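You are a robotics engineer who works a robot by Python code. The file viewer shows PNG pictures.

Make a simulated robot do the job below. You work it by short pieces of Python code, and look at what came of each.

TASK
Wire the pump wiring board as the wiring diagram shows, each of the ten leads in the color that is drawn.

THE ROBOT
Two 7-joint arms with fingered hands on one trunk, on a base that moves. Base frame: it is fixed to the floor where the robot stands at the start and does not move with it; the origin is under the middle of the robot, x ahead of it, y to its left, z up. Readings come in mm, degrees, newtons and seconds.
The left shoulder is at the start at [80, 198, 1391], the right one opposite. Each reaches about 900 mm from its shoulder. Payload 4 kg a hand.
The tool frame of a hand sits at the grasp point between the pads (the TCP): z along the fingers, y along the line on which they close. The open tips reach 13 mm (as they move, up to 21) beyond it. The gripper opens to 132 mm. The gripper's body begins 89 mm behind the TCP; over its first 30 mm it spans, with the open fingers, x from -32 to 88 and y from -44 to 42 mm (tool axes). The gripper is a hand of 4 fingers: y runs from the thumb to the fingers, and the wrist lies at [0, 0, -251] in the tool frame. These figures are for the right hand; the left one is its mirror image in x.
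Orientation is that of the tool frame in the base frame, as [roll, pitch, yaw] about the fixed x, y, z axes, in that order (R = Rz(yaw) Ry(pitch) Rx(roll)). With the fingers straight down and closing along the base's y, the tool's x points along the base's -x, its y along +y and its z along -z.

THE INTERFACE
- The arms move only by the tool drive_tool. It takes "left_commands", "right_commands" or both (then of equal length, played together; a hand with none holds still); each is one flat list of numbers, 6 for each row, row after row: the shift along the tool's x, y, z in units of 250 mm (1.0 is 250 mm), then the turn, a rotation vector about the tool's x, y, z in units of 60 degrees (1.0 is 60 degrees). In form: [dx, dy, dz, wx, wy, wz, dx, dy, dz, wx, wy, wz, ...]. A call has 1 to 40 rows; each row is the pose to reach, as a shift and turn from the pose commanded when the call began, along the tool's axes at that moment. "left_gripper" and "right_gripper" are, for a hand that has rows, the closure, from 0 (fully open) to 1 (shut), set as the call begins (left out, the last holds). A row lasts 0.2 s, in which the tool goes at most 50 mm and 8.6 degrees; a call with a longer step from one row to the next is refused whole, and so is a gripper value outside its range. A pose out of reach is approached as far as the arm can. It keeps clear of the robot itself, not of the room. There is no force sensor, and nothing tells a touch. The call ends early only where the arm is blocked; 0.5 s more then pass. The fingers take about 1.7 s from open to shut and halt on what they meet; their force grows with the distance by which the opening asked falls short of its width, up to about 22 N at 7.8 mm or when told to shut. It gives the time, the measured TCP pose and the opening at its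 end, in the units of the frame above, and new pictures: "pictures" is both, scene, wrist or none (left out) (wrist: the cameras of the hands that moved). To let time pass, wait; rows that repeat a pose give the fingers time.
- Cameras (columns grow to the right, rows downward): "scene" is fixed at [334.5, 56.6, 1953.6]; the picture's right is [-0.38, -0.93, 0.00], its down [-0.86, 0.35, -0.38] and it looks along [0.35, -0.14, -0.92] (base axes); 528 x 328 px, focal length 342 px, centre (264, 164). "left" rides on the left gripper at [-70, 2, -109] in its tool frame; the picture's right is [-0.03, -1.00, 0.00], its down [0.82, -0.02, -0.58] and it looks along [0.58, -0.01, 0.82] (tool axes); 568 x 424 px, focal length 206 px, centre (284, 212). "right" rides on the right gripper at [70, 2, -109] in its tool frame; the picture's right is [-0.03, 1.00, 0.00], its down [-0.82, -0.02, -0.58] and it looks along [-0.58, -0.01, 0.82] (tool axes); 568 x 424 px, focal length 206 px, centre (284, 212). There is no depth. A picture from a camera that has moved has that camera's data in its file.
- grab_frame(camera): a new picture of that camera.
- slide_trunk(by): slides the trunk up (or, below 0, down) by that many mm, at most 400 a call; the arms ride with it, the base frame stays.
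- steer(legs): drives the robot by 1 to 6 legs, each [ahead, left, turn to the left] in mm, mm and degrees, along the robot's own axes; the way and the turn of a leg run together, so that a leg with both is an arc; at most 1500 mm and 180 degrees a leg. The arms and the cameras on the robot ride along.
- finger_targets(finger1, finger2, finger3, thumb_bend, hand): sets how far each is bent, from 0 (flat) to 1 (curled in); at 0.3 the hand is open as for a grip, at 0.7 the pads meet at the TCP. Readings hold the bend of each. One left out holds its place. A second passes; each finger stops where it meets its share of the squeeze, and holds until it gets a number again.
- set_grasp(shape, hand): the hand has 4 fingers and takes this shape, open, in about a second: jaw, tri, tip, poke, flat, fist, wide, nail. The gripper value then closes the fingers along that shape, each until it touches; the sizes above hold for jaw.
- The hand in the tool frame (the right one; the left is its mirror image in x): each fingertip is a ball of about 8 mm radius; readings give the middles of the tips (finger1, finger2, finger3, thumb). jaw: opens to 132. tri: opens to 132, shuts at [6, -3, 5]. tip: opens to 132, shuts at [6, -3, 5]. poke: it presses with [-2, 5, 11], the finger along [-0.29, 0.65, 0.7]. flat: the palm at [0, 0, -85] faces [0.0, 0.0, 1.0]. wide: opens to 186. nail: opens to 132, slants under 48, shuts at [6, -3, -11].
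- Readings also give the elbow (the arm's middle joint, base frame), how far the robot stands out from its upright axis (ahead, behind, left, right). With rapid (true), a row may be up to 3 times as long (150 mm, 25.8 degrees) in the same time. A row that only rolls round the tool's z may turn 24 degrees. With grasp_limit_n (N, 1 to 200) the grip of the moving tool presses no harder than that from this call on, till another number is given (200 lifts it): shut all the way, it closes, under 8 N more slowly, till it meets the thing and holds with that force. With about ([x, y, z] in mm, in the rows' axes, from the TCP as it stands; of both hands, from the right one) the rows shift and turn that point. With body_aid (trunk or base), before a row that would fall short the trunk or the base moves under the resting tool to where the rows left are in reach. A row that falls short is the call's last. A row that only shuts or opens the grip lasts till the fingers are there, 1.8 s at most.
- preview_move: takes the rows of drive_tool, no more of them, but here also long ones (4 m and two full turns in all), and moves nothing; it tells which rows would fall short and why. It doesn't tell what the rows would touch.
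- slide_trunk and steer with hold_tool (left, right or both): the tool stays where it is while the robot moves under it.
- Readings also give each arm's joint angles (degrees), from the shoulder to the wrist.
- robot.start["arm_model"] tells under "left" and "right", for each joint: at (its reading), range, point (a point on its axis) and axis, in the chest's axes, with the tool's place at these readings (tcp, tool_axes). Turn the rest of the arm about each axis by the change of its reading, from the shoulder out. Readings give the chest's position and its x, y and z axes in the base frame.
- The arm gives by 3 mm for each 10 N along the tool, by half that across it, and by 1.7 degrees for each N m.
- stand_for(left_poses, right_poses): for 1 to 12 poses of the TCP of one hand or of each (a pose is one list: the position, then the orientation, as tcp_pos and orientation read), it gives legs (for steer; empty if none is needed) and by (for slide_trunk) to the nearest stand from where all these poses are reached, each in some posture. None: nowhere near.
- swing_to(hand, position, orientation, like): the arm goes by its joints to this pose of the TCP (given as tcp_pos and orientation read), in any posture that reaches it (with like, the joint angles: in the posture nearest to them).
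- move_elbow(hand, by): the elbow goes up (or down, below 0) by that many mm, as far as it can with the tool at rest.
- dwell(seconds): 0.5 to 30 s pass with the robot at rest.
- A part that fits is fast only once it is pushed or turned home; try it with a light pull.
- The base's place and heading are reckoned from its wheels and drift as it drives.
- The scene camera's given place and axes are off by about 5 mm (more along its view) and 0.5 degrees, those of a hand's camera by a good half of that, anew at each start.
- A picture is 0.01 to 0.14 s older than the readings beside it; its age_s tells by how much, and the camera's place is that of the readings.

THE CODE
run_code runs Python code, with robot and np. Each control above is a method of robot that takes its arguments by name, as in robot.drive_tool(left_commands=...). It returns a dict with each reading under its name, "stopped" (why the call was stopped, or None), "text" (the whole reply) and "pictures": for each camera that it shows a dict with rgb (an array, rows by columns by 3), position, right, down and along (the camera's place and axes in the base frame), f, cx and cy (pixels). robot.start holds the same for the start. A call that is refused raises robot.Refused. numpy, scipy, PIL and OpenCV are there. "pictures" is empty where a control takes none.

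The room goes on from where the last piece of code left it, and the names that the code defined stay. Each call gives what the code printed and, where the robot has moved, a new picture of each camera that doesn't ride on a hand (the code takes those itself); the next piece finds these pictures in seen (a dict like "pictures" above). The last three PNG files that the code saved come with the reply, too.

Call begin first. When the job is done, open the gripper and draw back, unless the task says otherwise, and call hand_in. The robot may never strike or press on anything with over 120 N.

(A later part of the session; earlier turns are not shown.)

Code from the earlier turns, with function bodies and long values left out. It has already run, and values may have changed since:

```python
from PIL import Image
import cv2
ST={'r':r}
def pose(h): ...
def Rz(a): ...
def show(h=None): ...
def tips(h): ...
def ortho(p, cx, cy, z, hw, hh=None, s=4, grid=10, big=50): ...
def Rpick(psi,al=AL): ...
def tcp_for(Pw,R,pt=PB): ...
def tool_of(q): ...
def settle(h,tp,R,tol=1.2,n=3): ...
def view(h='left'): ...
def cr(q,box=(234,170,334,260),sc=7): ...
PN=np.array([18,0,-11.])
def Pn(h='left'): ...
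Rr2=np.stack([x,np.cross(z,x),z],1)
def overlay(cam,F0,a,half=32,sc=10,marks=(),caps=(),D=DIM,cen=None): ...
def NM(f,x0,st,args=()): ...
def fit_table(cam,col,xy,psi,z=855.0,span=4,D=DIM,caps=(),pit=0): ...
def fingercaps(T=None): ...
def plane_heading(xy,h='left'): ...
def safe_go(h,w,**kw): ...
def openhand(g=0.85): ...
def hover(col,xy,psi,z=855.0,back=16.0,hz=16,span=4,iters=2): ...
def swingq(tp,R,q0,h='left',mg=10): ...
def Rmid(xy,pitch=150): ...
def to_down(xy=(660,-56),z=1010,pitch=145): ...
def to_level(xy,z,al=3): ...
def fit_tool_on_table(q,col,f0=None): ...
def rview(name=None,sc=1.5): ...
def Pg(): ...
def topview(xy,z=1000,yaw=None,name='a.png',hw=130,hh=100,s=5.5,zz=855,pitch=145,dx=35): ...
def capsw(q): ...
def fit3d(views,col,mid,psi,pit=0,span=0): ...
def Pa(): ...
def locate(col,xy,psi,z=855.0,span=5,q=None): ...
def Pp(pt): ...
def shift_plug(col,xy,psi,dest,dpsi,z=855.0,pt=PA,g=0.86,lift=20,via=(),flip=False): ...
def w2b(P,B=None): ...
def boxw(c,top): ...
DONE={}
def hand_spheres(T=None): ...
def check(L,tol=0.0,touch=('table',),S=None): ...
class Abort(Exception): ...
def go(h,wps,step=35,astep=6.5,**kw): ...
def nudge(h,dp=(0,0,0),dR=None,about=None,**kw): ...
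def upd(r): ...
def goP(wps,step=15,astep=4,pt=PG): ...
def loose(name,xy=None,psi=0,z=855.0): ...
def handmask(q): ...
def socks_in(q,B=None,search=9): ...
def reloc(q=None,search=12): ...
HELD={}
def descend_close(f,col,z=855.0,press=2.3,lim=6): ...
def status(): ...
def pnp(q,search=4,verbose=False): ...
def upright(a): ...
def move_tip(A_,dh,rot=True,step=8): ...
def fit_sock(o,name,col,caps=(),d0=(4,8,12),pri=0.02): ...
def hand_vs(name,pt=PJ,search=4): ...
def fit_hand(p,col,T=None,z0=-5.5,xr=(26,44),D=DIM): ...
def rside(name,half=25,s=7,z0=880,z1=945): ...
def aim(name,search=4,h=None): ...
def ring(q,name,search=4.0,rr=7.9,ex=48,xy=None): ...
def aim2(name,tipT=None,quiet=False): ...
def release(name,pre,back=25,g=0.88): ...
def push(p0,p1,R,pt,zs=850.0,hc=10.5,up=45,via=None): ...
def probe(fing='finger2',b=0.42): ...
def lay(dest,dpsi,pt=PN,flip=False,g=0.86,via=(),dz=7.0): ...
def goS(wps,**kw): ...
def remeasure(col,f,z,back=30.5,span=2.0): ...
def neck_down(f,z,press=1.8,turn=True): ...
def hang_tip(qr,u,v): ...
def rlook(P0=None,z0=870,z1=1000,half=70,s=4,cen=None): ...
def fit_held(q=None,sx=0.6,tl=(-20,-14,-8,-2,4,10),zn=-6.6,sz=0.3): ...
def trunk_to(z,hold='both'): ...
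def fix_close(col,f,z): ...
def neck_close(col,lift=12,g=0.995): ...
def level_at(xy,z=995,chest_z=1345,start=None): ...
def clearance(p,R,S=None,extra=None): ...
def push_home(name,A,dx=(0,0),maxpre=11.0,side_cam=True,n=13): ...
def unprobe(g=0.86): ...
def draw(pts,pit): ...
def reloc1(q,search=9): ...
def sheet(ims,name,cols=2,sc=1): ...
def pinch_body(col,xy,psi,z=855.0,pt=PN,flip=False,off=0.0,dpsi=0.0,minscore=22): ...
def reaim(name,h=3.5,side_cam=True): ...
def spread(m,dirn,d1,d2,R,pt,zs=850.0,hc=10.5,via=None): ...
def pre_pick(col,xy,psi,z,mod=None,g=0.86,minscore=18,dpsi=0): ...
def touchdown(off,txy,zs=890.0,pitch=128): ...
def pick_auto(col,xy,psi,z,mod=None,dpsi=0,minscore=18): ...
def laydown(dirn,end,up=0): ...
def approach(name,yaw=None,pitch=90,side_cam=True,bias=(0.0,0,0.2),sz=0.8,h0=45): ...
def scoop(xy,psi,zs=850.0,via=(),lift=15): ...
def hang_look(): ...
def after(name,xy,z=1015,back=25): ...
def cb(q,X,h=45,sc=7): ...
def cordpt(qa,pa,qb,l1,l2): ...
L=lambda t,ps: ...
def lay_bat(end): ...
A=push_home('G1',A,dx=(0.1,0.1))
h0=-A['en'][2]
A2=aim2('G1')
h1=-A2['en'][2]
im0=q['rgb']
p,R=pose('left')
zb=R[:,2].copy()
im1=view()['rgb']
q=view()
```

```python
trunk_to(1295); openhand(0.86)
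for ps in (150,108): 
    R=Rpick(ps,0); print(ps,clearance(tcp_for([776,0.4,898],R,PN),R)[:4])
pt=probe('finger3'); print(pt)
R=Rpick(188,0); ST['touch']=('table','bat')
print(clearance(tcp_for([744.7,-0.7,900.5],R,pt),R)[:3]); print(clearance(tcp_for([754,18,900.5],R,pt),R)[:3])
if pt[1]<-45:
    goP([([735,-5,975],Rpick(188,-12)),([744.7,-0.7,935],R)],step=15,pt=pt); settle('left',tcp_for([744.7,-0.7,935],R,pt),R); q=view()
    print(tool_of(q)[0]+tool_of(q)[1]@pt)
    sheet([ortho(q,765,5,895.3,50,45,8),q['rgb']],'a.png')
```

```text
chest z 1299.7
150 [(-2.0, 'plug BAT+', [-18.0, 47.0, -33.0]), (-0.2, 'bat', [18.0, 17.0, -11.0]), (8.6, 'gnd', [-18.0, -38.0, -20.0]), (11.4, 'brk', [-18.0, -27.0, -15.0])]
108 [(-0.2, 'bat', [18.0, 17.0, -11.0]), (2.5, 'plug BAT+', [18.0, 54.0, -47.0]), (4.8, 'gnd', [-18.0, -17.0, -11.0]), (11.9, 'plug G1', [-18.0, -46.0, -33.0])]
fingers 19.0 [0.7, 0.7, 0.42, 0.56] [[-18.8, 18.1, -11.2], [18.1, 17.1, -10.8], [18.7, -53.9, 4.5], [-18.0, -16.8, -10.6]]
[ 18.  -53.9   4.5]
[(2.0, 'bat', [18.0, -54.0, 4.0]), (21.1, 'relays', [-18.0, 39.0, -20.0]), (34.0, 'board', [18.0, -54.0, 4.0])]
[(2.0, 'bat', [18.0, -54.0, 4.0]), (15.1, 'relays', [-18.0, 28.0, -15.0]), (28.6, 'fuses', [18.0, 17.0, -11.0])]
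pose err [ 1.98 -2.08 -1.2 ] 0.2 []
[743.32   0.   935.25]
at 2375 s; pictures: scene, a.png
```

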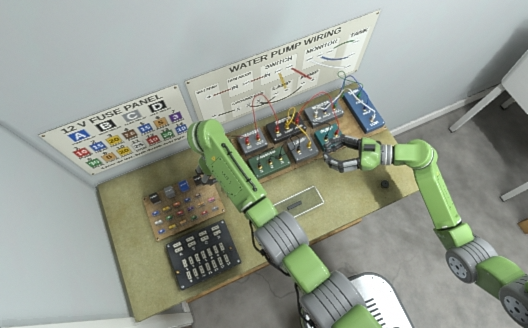

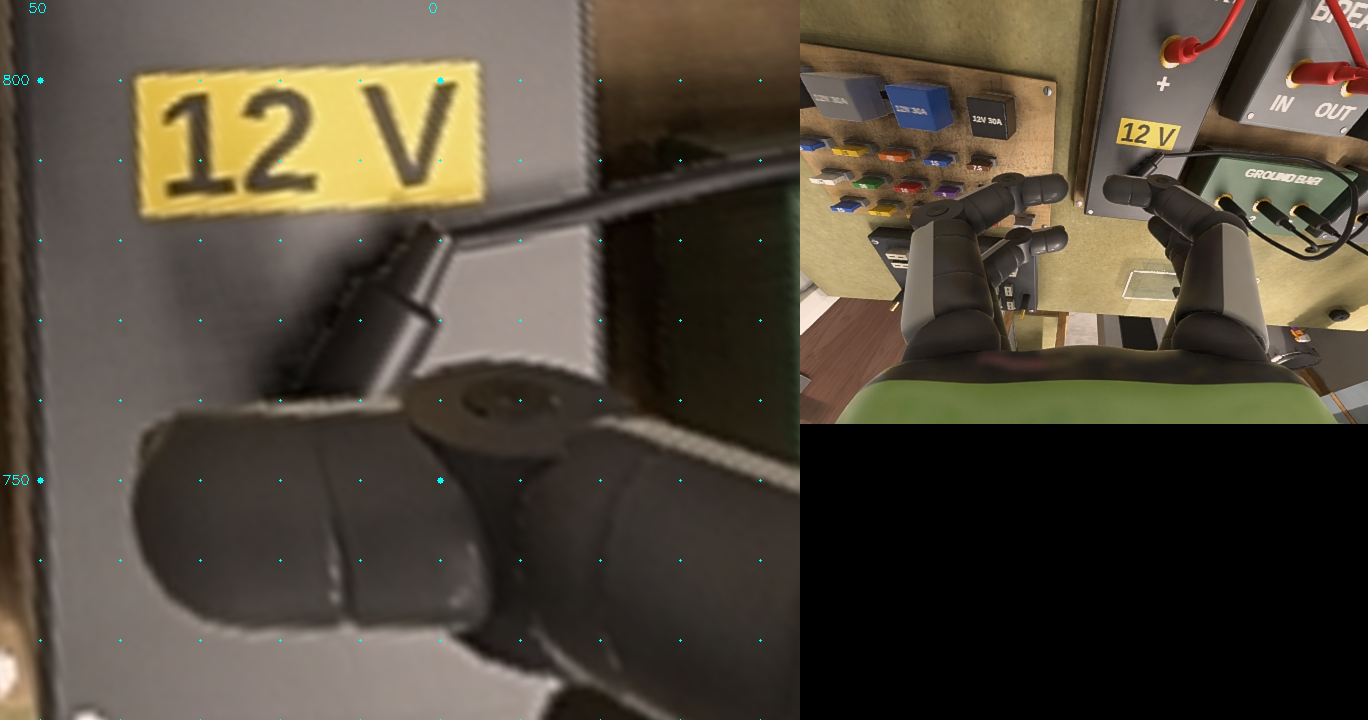

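```python
push((745.8,0.5),(755,19.5),R,pt,zs=890.0,hc=10.5,up=40)
unprobe(0.855)
goS([([760,10,950],Rpick(150,0)),([770,3,935],Rpick(115,0))],step=15,astep=6,pt=PN); upd(robot.dwell(seconds=0.5)); q=view()
sheet([ortho(q,770,0,895.3,50,45,8),q['rgb']],'a.png')
```

```text
probe down [744.49   1.3  900.14]
pushed [753.49  19.9  899.63]
nail 18.6 [0.7, 0.7, 0.7, 0.54] [[-18.4, 17.1, -11.5], [17.6, 17.2, -11.5], [18.7, -17.0, -10.9], [-19.0, -18.6, -10.9]]
at 2396 s; pictures: scene, a.png
```

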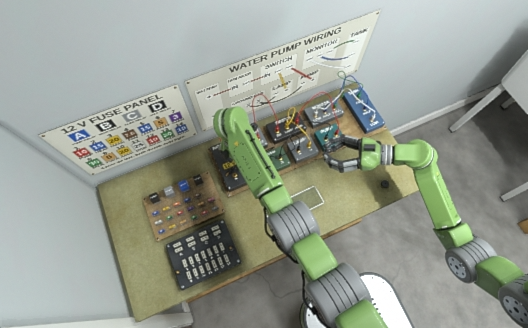

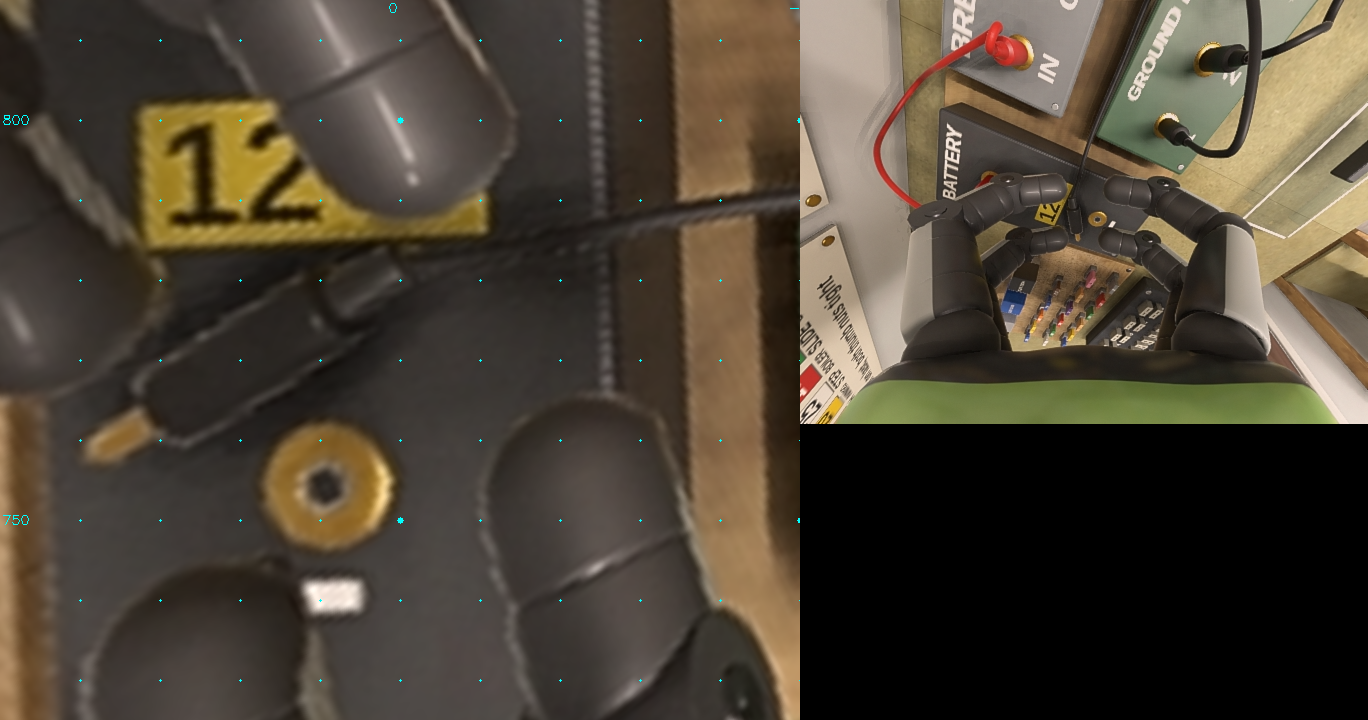

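```python
openhand(0.845); ST['touch']=('table','bat','gnd')
R=Rpick(113,0); N0=np.array([780.1,2.2,0])
print(clearance(tcp_for(N0+[0,0,898],R,PN),R)[:4])
goS([(N0+[0,0,930],R),(N0+[0,0,914],R)],step=8,pt=PN); settle('left',tcp_for(N0+[0,0,914],R,PN),R); q=view()
print(tool_of(q)[0]+tool_of(q)[1]@PN)
sheet([ortho(q,775,5,895.3,45,40,10),cr(q,(214,140,354,290),5)],'a.png')
```

```text
[(-0.4, 'bat', [18.0, -18.0, -11.0]), (2.0, 'plug BAT+', [18.0, 55.0, -47.0]), (5.4, 'gnd', [-18.0, -19.0, -11.0]), (10.2, 'plug G1', [-18.0, -56.0, -47.0])]
[780.89   0.39 913.55]
at 2400 s; pictures: scene, a.png
```

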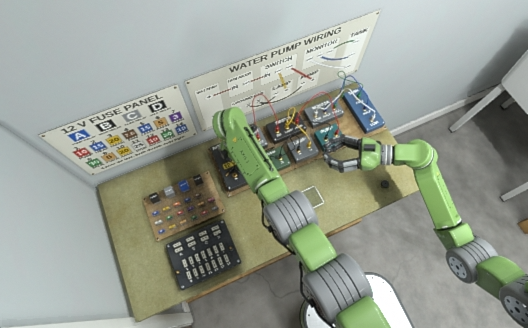

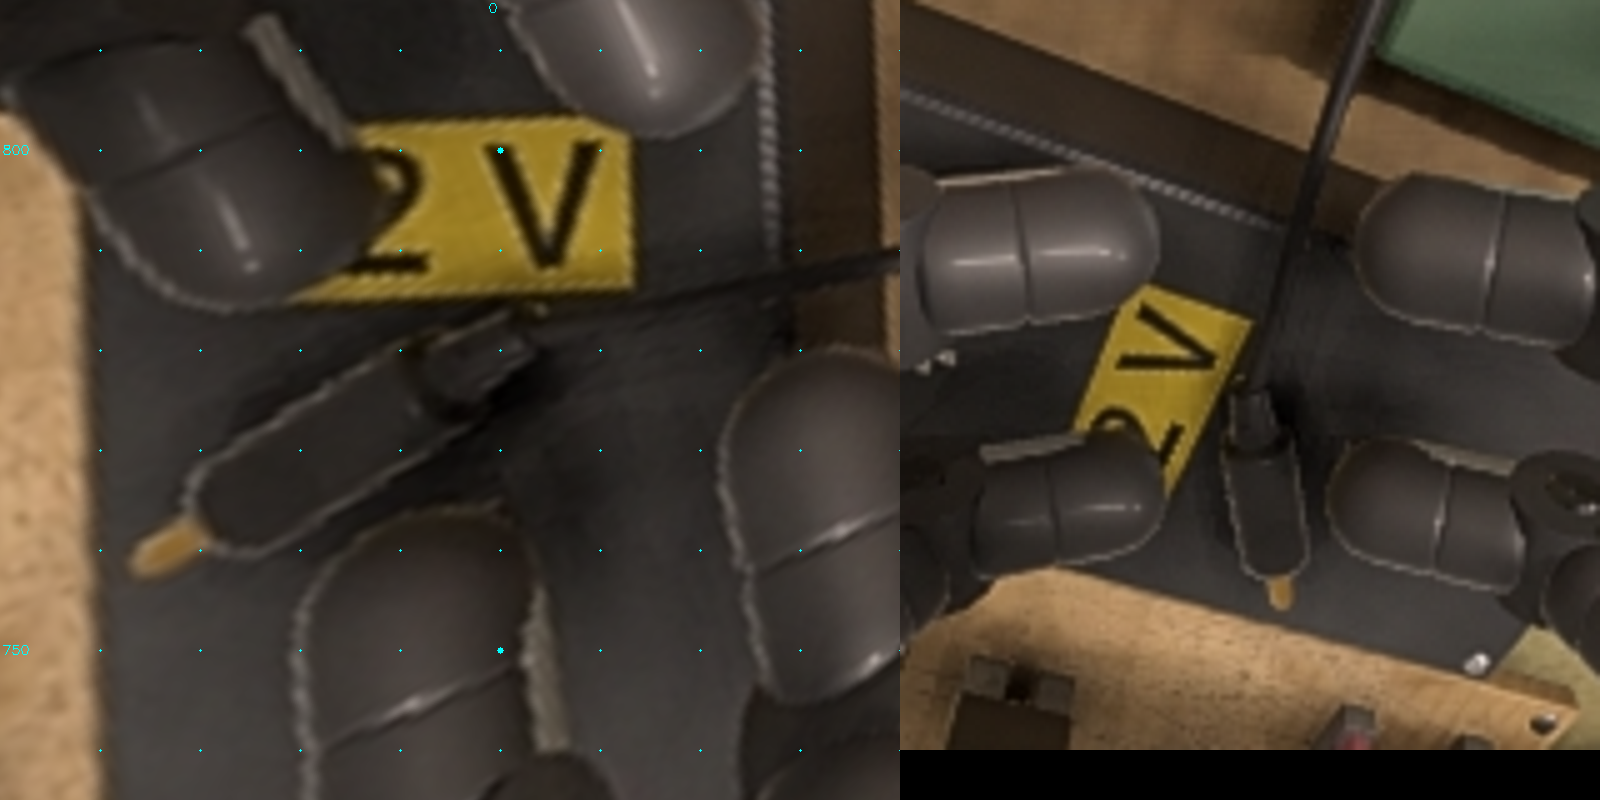

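```python
P=Pn(); T_=P+[-0.8,-0.3,0]
nudge('left',[-0.8,-0.3,903-P[2]],step=5,hold=1)
P=Pn(); nudge('left',[T_[0]-P[0],T_[1]-P[1],896.6-P[2]],step=3,hold=2); print(Pn())
q=view(); print(tool_of(q)[0]+tool_of(q)[1]@PN)
sheet([ortho(q,775,5,895.3,45,40,10),cr(q,(214,140,354,290),5)],'a.png')
```

```text
[777.98   2.88 901.81]
[778.86   2.35 900.44]
at 2402 s; pictures: scene, a.png
```

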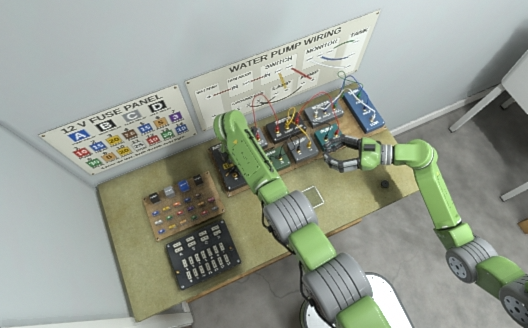

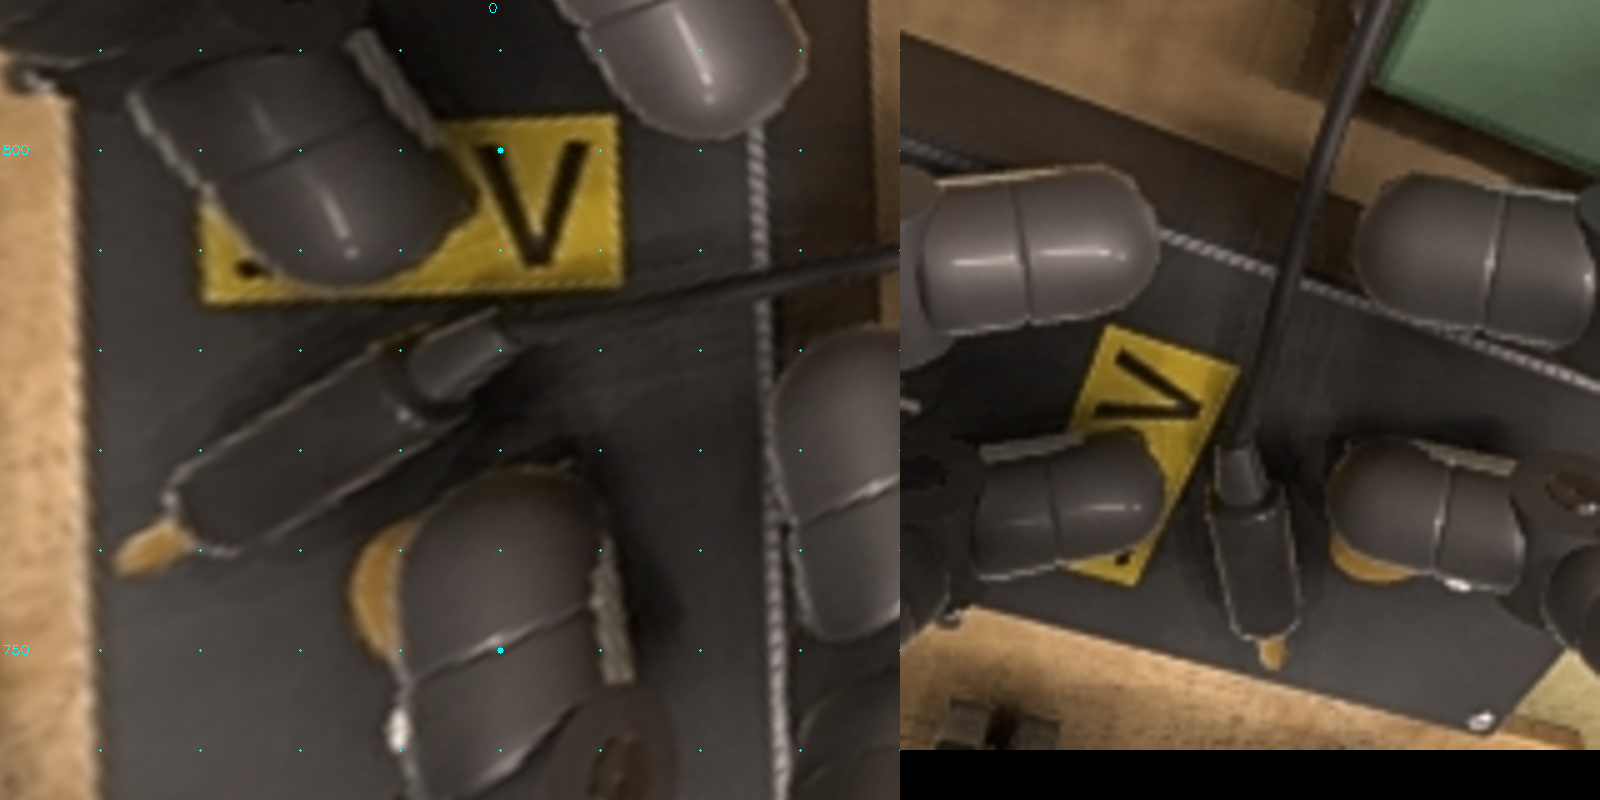

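```python
show('left')
qr,imr=rview()
sheet([rlook(cen=(790,0,0),z0=870,z1=990,half=90,s=6),cv2.resize(q['rgb'],None,fx=1.5,fy=1.5)],'a.png')
```

```text
left [784.9, -13.8, 890.9] [-179.7, 0.3, 112.7] gap 20.3 J [7.6, 72.5, -8.5, 20.6, 32.0, -102.0, 47.2] elb [486.2, -51.0, 1208.1]
at 2402 s; pictures: a.png
```

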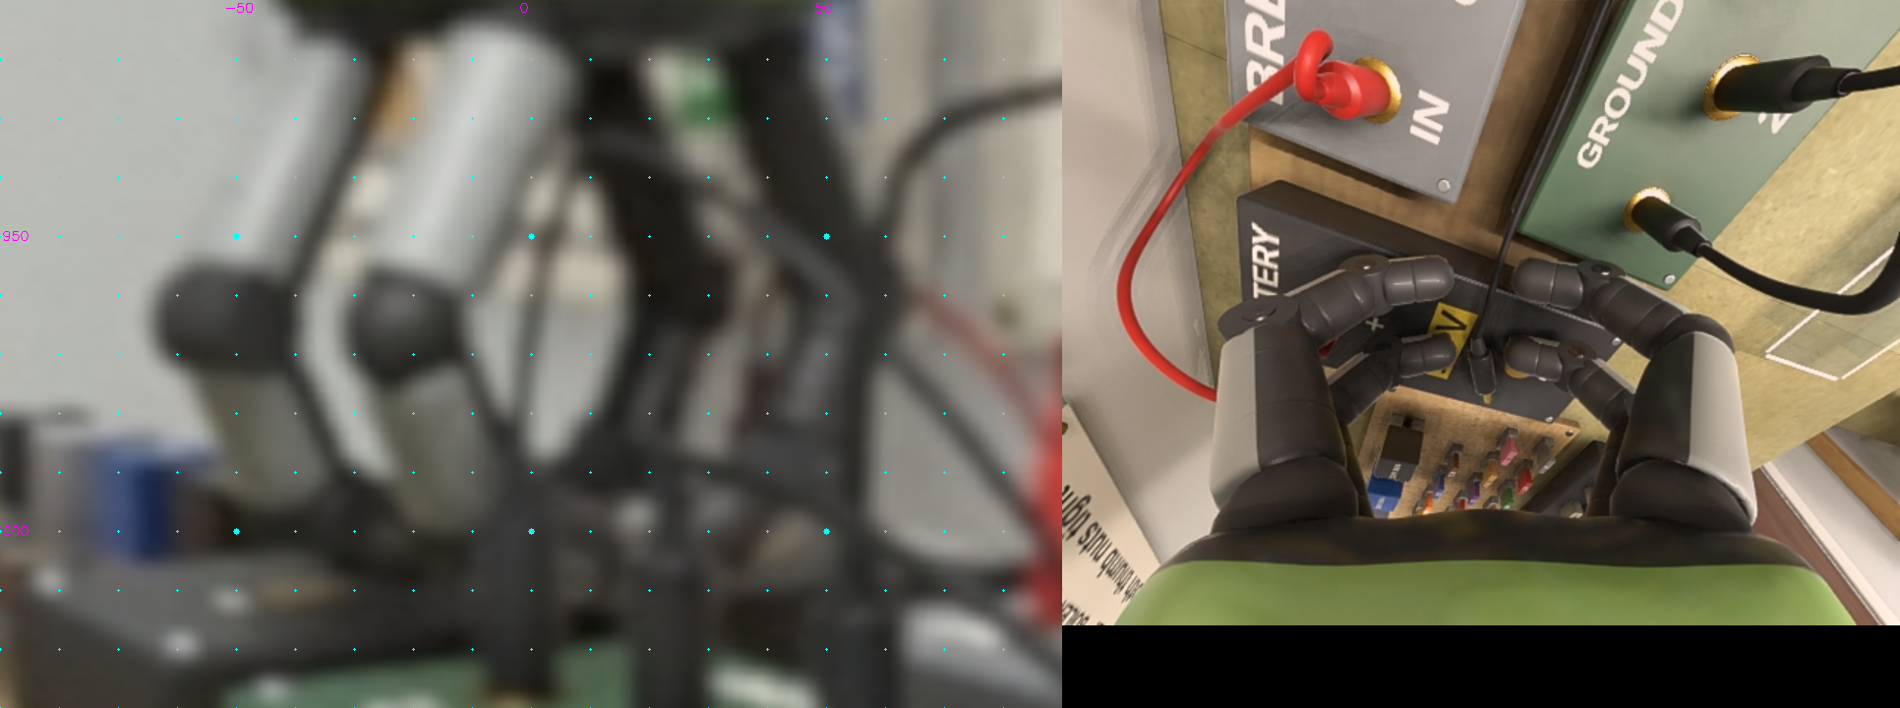

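```python
q0=q
nudge('left',[0.8,-1.2,-3.0],step=3,hold=3); print(Pn()); show('left'); tips('left')
q=view(); print(tool_of(q)[0]+tool_of(q)[1]@PN)
sheet([cr(q0,(214,140,354,290),5),cr(q,(214,140,354,290),5)],'a.png')
```

```text
[779.17   1.16 899.64]
left [786.1, -15.5, 888.7] [-179.8, 0.2, 112.7] gap 20.3 J [7.5, 74.3, -10.4, 19.4, 31.2, -100.1, 46.4] elb [484.8, -53.0, 1218.4]
nail 20.3 [0.69, 0.69, 0.7, 0.54] [[-17.6, 17.6, -11.3], [17.5, 18.2, -11.2], [18.0, -17.7, -10.6], [-19.0, -18.6, -10.9]]
[777.76   0.47 899.08]
at 2403 s; pictures: scene, a.png
```

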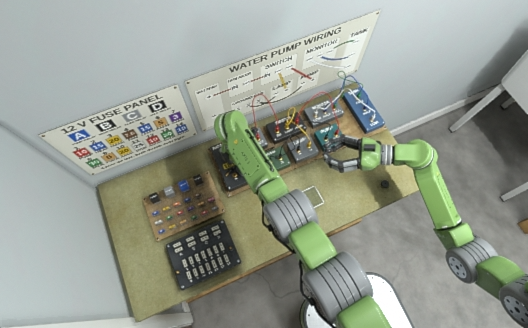

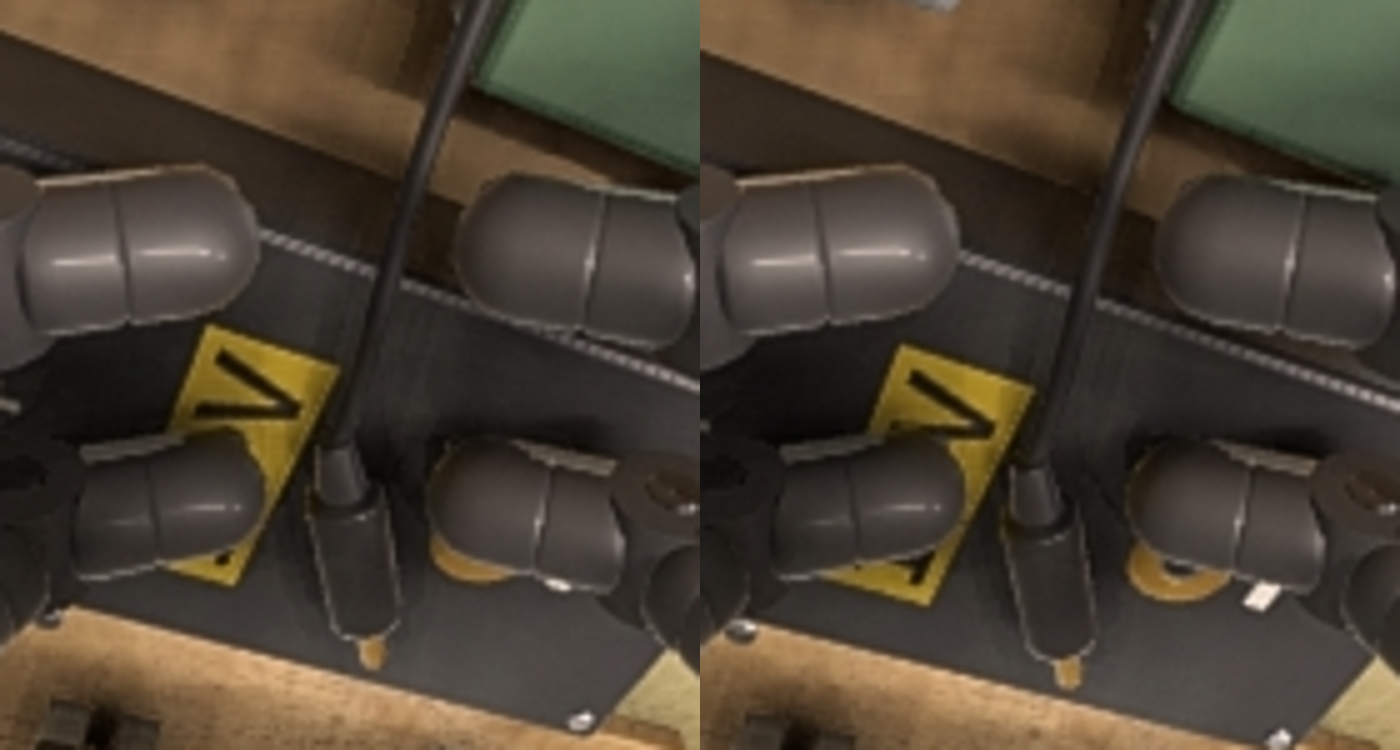

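```python
nudge('left',[0.6,0.2,-2.0],step=3,hold=3); print(Pn())
q=view(); print(tool_of(q)[0]+tool_of(q)[1]@PN)
ims=neck_close('black'); sheet(ims,'a.png',cols=3); ST['touch']=('table',)
```

```text
[778.95   1.48 898.23]
[777.74   0.95 898.84]
nail 0.4 [0.75, 0.75, 0.75, 0.83] [[-18.1, 4.9, -9.0], [18.2, 8.0, -10.7], [17.9, -7.4, -11.1], [-19.0, -6.1, -9.1]]
nail 0.4 [0.75, 0.75, 0.75, 0.83] [[-18.1, 4.9, -9.0], [17.8, 6.8, -10.7], [17.9, -7.4, -11.1], [-19.0, -6.1, -9.1]]
held: front,y,tilt,yaw,z [50.42 -0.66 -2.1   1.92 -6.55] tip [62.37  0.82 -8.18] 50.0
at 2409 s; pictures: scene, a.png
```

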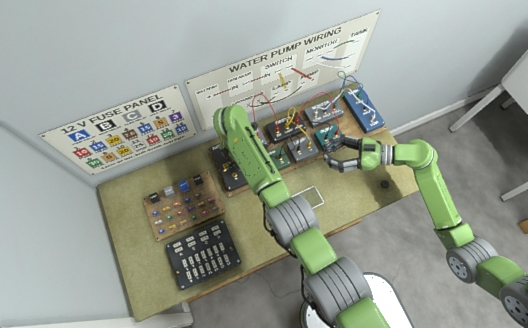

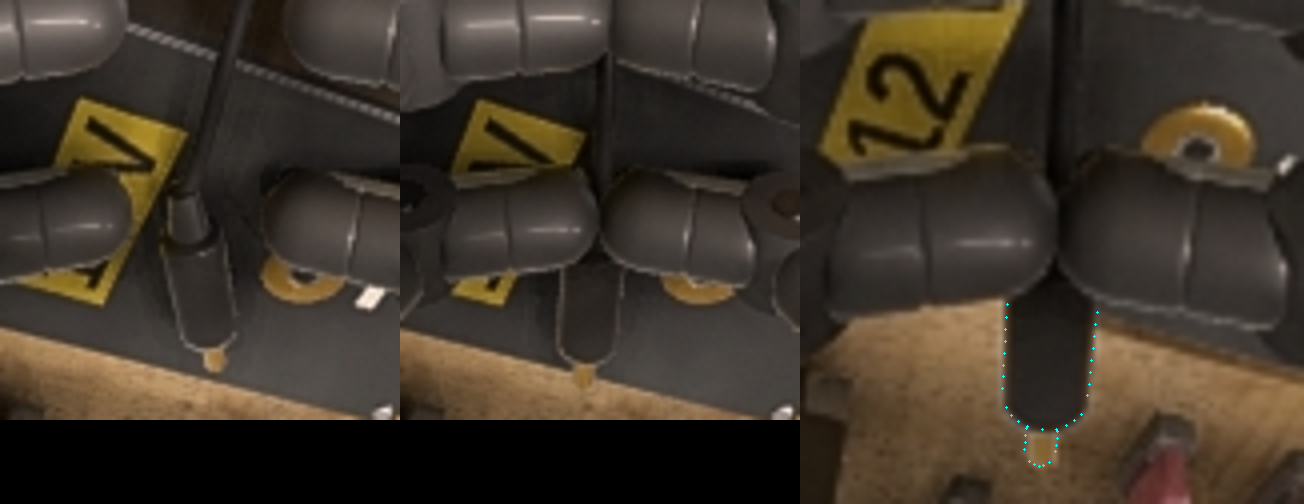

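```python
goS([([765,5,965],Rpick(120,-4))],step=10,pt=PN)
level_at((742,10),z=995,chest_z=1360)
print(safe_go('right',[(np.array([668,-190,1005.]),Rr2)],step=20)); show('right')
upd(robot.dwell(seconds=0.5)); o=fit_held(sx=1.2,sz=0.8); t1=o['tip'].copy()
A=approach('BAT-',pitch=92,h0=45)
```

```text
chest z 1356.2
left [752.5, 13.0, 1013.8] [177.3, 87.7, -172.9] gap 0.4 J [10.6, -6.0, 13.9, 88.4, 5.4, -9.7, 89.4] elb [203.6, -81.3, 1026.9]
nail 0.4 [0.75, 0.75, 0.75, 0.83] [[-18.1, 4.9, -9.0], [17.8, 6.8, -10.7], [17.2, -7.1, -10.8], [-19.0, -6.1, -9.1]]
pose err [ 1.1  3.3 -0.7] 0.4 []
True
right [669.1, -186.7, 1004.3] [178.9, 75.8, -121.9] gap 11.9 J [-13.6, -8.1, 36.7, 69.5, -131.7, 59.2, 7.5] elb [242.4, -468.6, 1060.1]
held: front,y,tilt,yaw,z [49.49 -0.53 -1.4   0.99 -5.7 ] tip [61.47  0.22 -6.77] 40.9
clear at home [(21.4, 'bat', [18.0, 44.0, -47.0]), (24.0, 'gnd', [18.0, -44.0, -47.0]), (31.0, 'plug G1', [18.0, -44.0, -47.0])]
left [759.6, 12.5, 968.6] [172.8, 88.3, -177.1] gap 0.4 J [10.2, -1.6, 8.9, 80.4, 3.6, 1.0, 85.7] elb [211.9, -81.4, 1027.0]
held: front,y,tilt,yaw,z [ 50.28   0.53 -19.11   1.14  -6.2 ] tip [ 59.83   1.37 -20.69] 22.0
FIT CHANGED [61.47  0.22 -6.77]
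AIM BAT- ring [ 1.1 -1.4] 50 | tip err [13.6  2.2] h 19.3 | neck err [-1.5  0.5] h 60.8
AIM BAT- ring [ 1.  -0.7] 41 | tip err [-0.1 -0.7] h 8.1 | neck err [-15.3  -2.5] h 49.5
AIM BAT- ring [ 0.9 -1. ] 44 | tip err [0.1 0.9] h 4.9 | neck err [-15.1  -0.9] h 46.3
at 2428 s; pictures: scene, a.png
```

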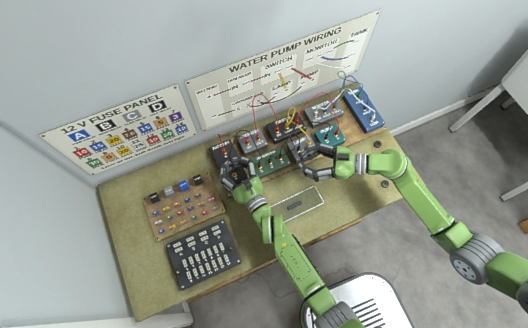

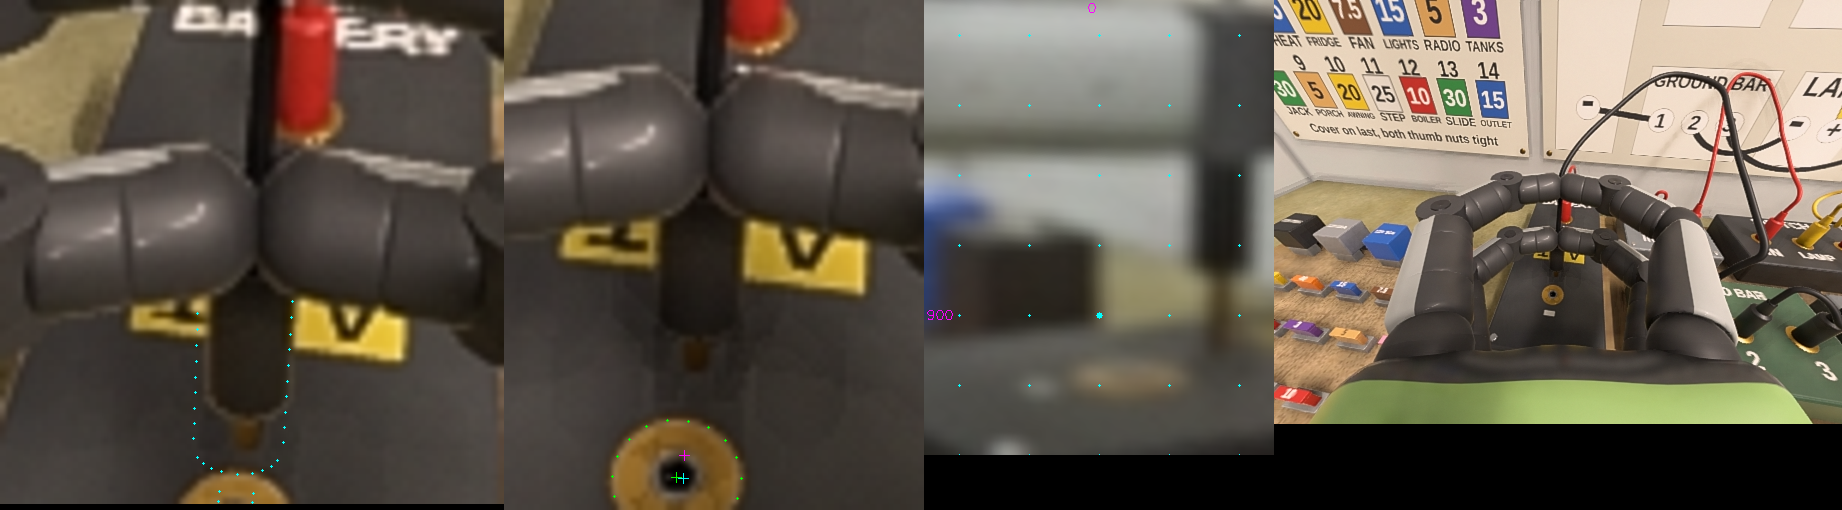

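```python
HELD['tip']=np.array([61.8,0.1,-5.8]); HELD['neck']=np.array([18,-0.4,-6.5])
nudge('left',[0,0,3],step=4); A=reaim('BAT-',h=7,side_cam=False); A=reaim('BAT-',h=3.5)
```

```text
AIM BAT- ring [ 1.7 -0.2] 43 | tip err [-14.3  -0.9] h 6.5 | neck err [-15.   -0.4] h 50.3
AIM BAT- ring [0.9 0.1] 45 | tip err [0.6 0.4] h 6.1 | neck err [-0.1  0.9] h 49.9
AIM BAT- ring [1.  0.1] 43 | tip err [0.6 0.5] h 6.1 | neck err [-0.1  0.9] h 49.9
AIM BAT- ring [ 0.8 -0.9] 44 | tip err [ 0.3 -0.3] h 3.3 | neck err [-0.5  0.2] h 47.1
at 2430 s; pictures: scene, a.png
```

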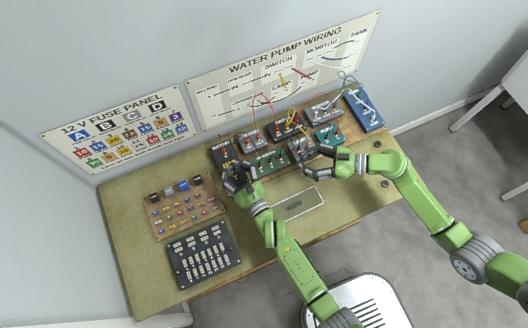

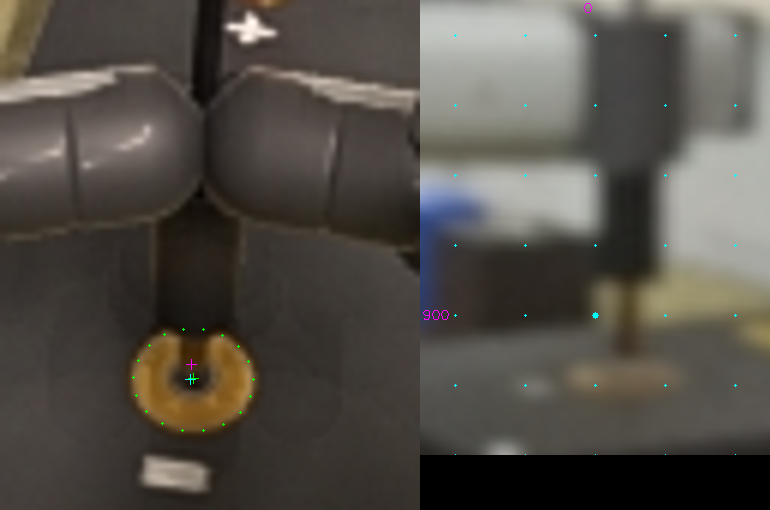

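```python
A=push_home('BAT-',A,dx=(-0.5,0.2)); print(A['ok'])
```

```text
k 0 depth 0.7 neck h 43.1 pre 1.3 neck err [-1.1 -0.2]
k 1 depth 1.9 neck h 41.9 pre 3.1 neck err [-1.2 -0.7]
k 2 depth 6.3 neck h 37.5 pre 1.7 neck err [-2.4 -0.4]
k 3 depth 7.5 neck h 36.3 pre 3.5 neck err [-1.   0.3]
k 4 depth 8.6 neck h 35.2 pre 5.4 neck err [-1.2 -0.1]
k 5 depth 12.0 neck h 31.8 pre 5.0 neck err [0.1 0.8]
k 6 depth 12.5 neck h 31.3 pre 7.5 neck err [-0.   0.4]
k 7 depth 12.7 neck h 31.1 pre 10.3 neck err [-0.3 -0. ]
HOME
True
at 2438 s; pictures: scene, a.png
```

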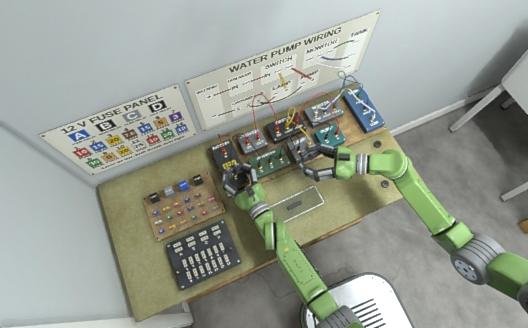

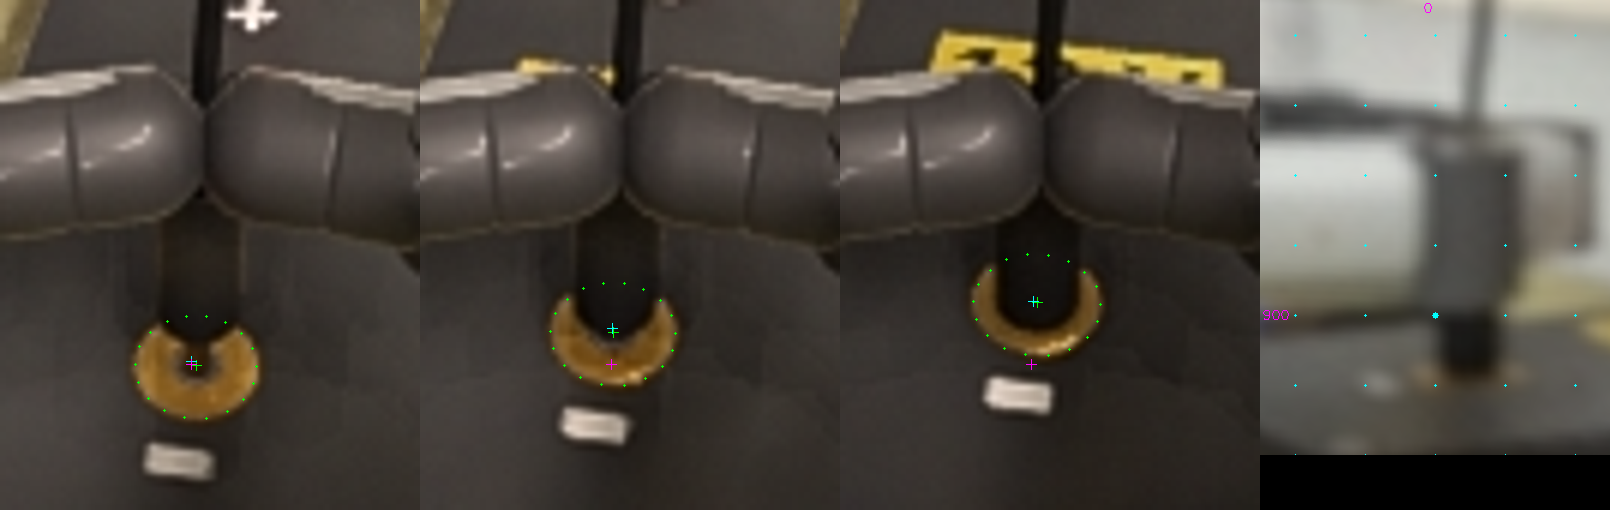

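```python
q=release('BAT-',ST['pre'],g=0.88); im=cr(q,(234,170,334,280),4); im0=q['rgb']
p,R=pose('left'); zb=R[:,2].copy(); zb[2]=0
nudge('left',-zb*6+[0,10,35],step=10); im1=view()['rgb']; im2=rview()[1]
sheet([im,im0,im1,im2],'a.png',cols=2); show('left')
```

```text
left [725.8, 19.0, 976.2] [173.4, 88.3, -176.6] gap 16.8 J [12.3, -14.6, 24.9, 75.4, -37.7, 3.8, 125.4] elb [184.0, -87.4, 1044.5]
at 2443 s; pictures: scene, a.png
```

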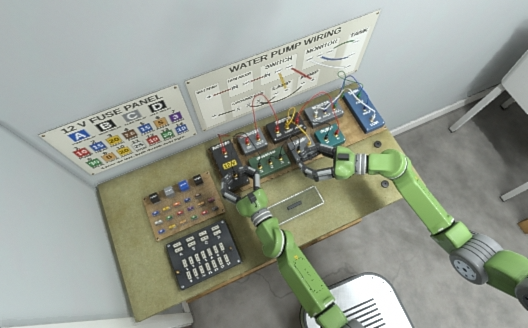

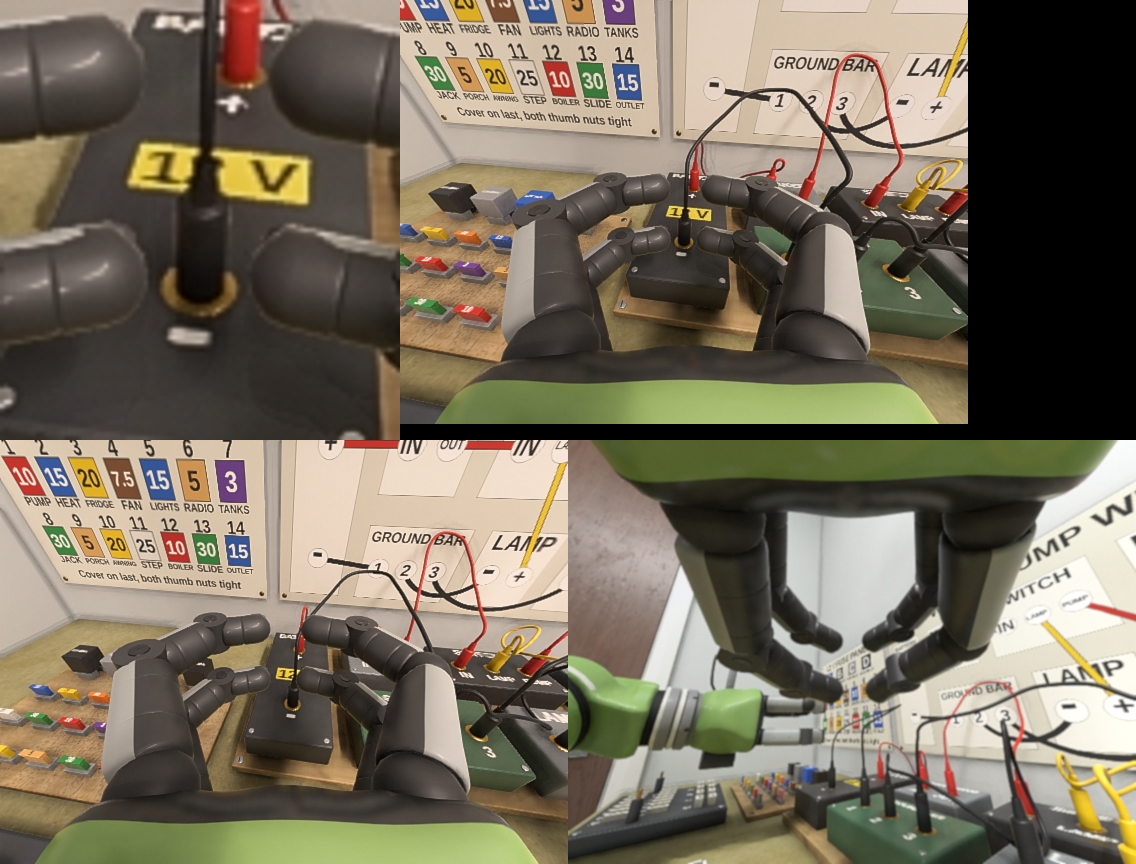

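```python
nudge('left',[0,12,60],step=12)
print(safe_go('right',[(np.array([640,-400,1060.]),Rr2),(np.array([600,-600,1110.]),Rz(-10)@Rr2)],step=30))
print(to_down((650,0),1020,pitch=125))
INS=[]
for y in (0,-110,-220,-330):
    goS([([655,y,1000],Rmid((655,y),120))],step=25,pt=PN); upd(robot.dwell(seconds=0.5)); INS.append(view())
sheet([cv2.resize(v['rgb'],None,fx=1.6,fy=1.6,interpolation=cv2.INTER_CUBIC) for v in INS],'a.png',cols=2); show('left'); print(DONE)
```

```text
pose err [-0.6 -3.2 -1.3] 0.2 []
True
swing [ 11. -25.  45.  97.  21. -74. 111.] -> [11.1, -33.1, 61.1, 89.1, 20.2, -73.0, 110.6]
True
pose err [-3.2   0.35  0.01] 0.1 []
left [673.3, -336.8, 1010.6] [179.6, 60.3, 153.8] gap 16.8 J [-25.0, -24.1, 55.1, 79.7, 16.1, -58.8, 105.1] elb [203.2, -110.7, 1062.9]
{'BIN': 'red', 'BAT+': 'red', 'SIN': 'red', 'BOUT': 'red', 'MFULL': 'green', 'TFULL': 'green', 'SLAMP': 'yellow', 'MHALF': 'blue', 'THALF': 'blue', 'MLOW': 'white', 'TLOW': 'white', 'P+': 'red', 'SPUMP': 'red', 'L+': 'yellow', 'P-': 'black', 'G3': 'black', 'G2': 'black', 'L-': 'black', 'G1': 'black', 'BAT-': 'black'}
at 2459 s; pictures: scene, a.png
```

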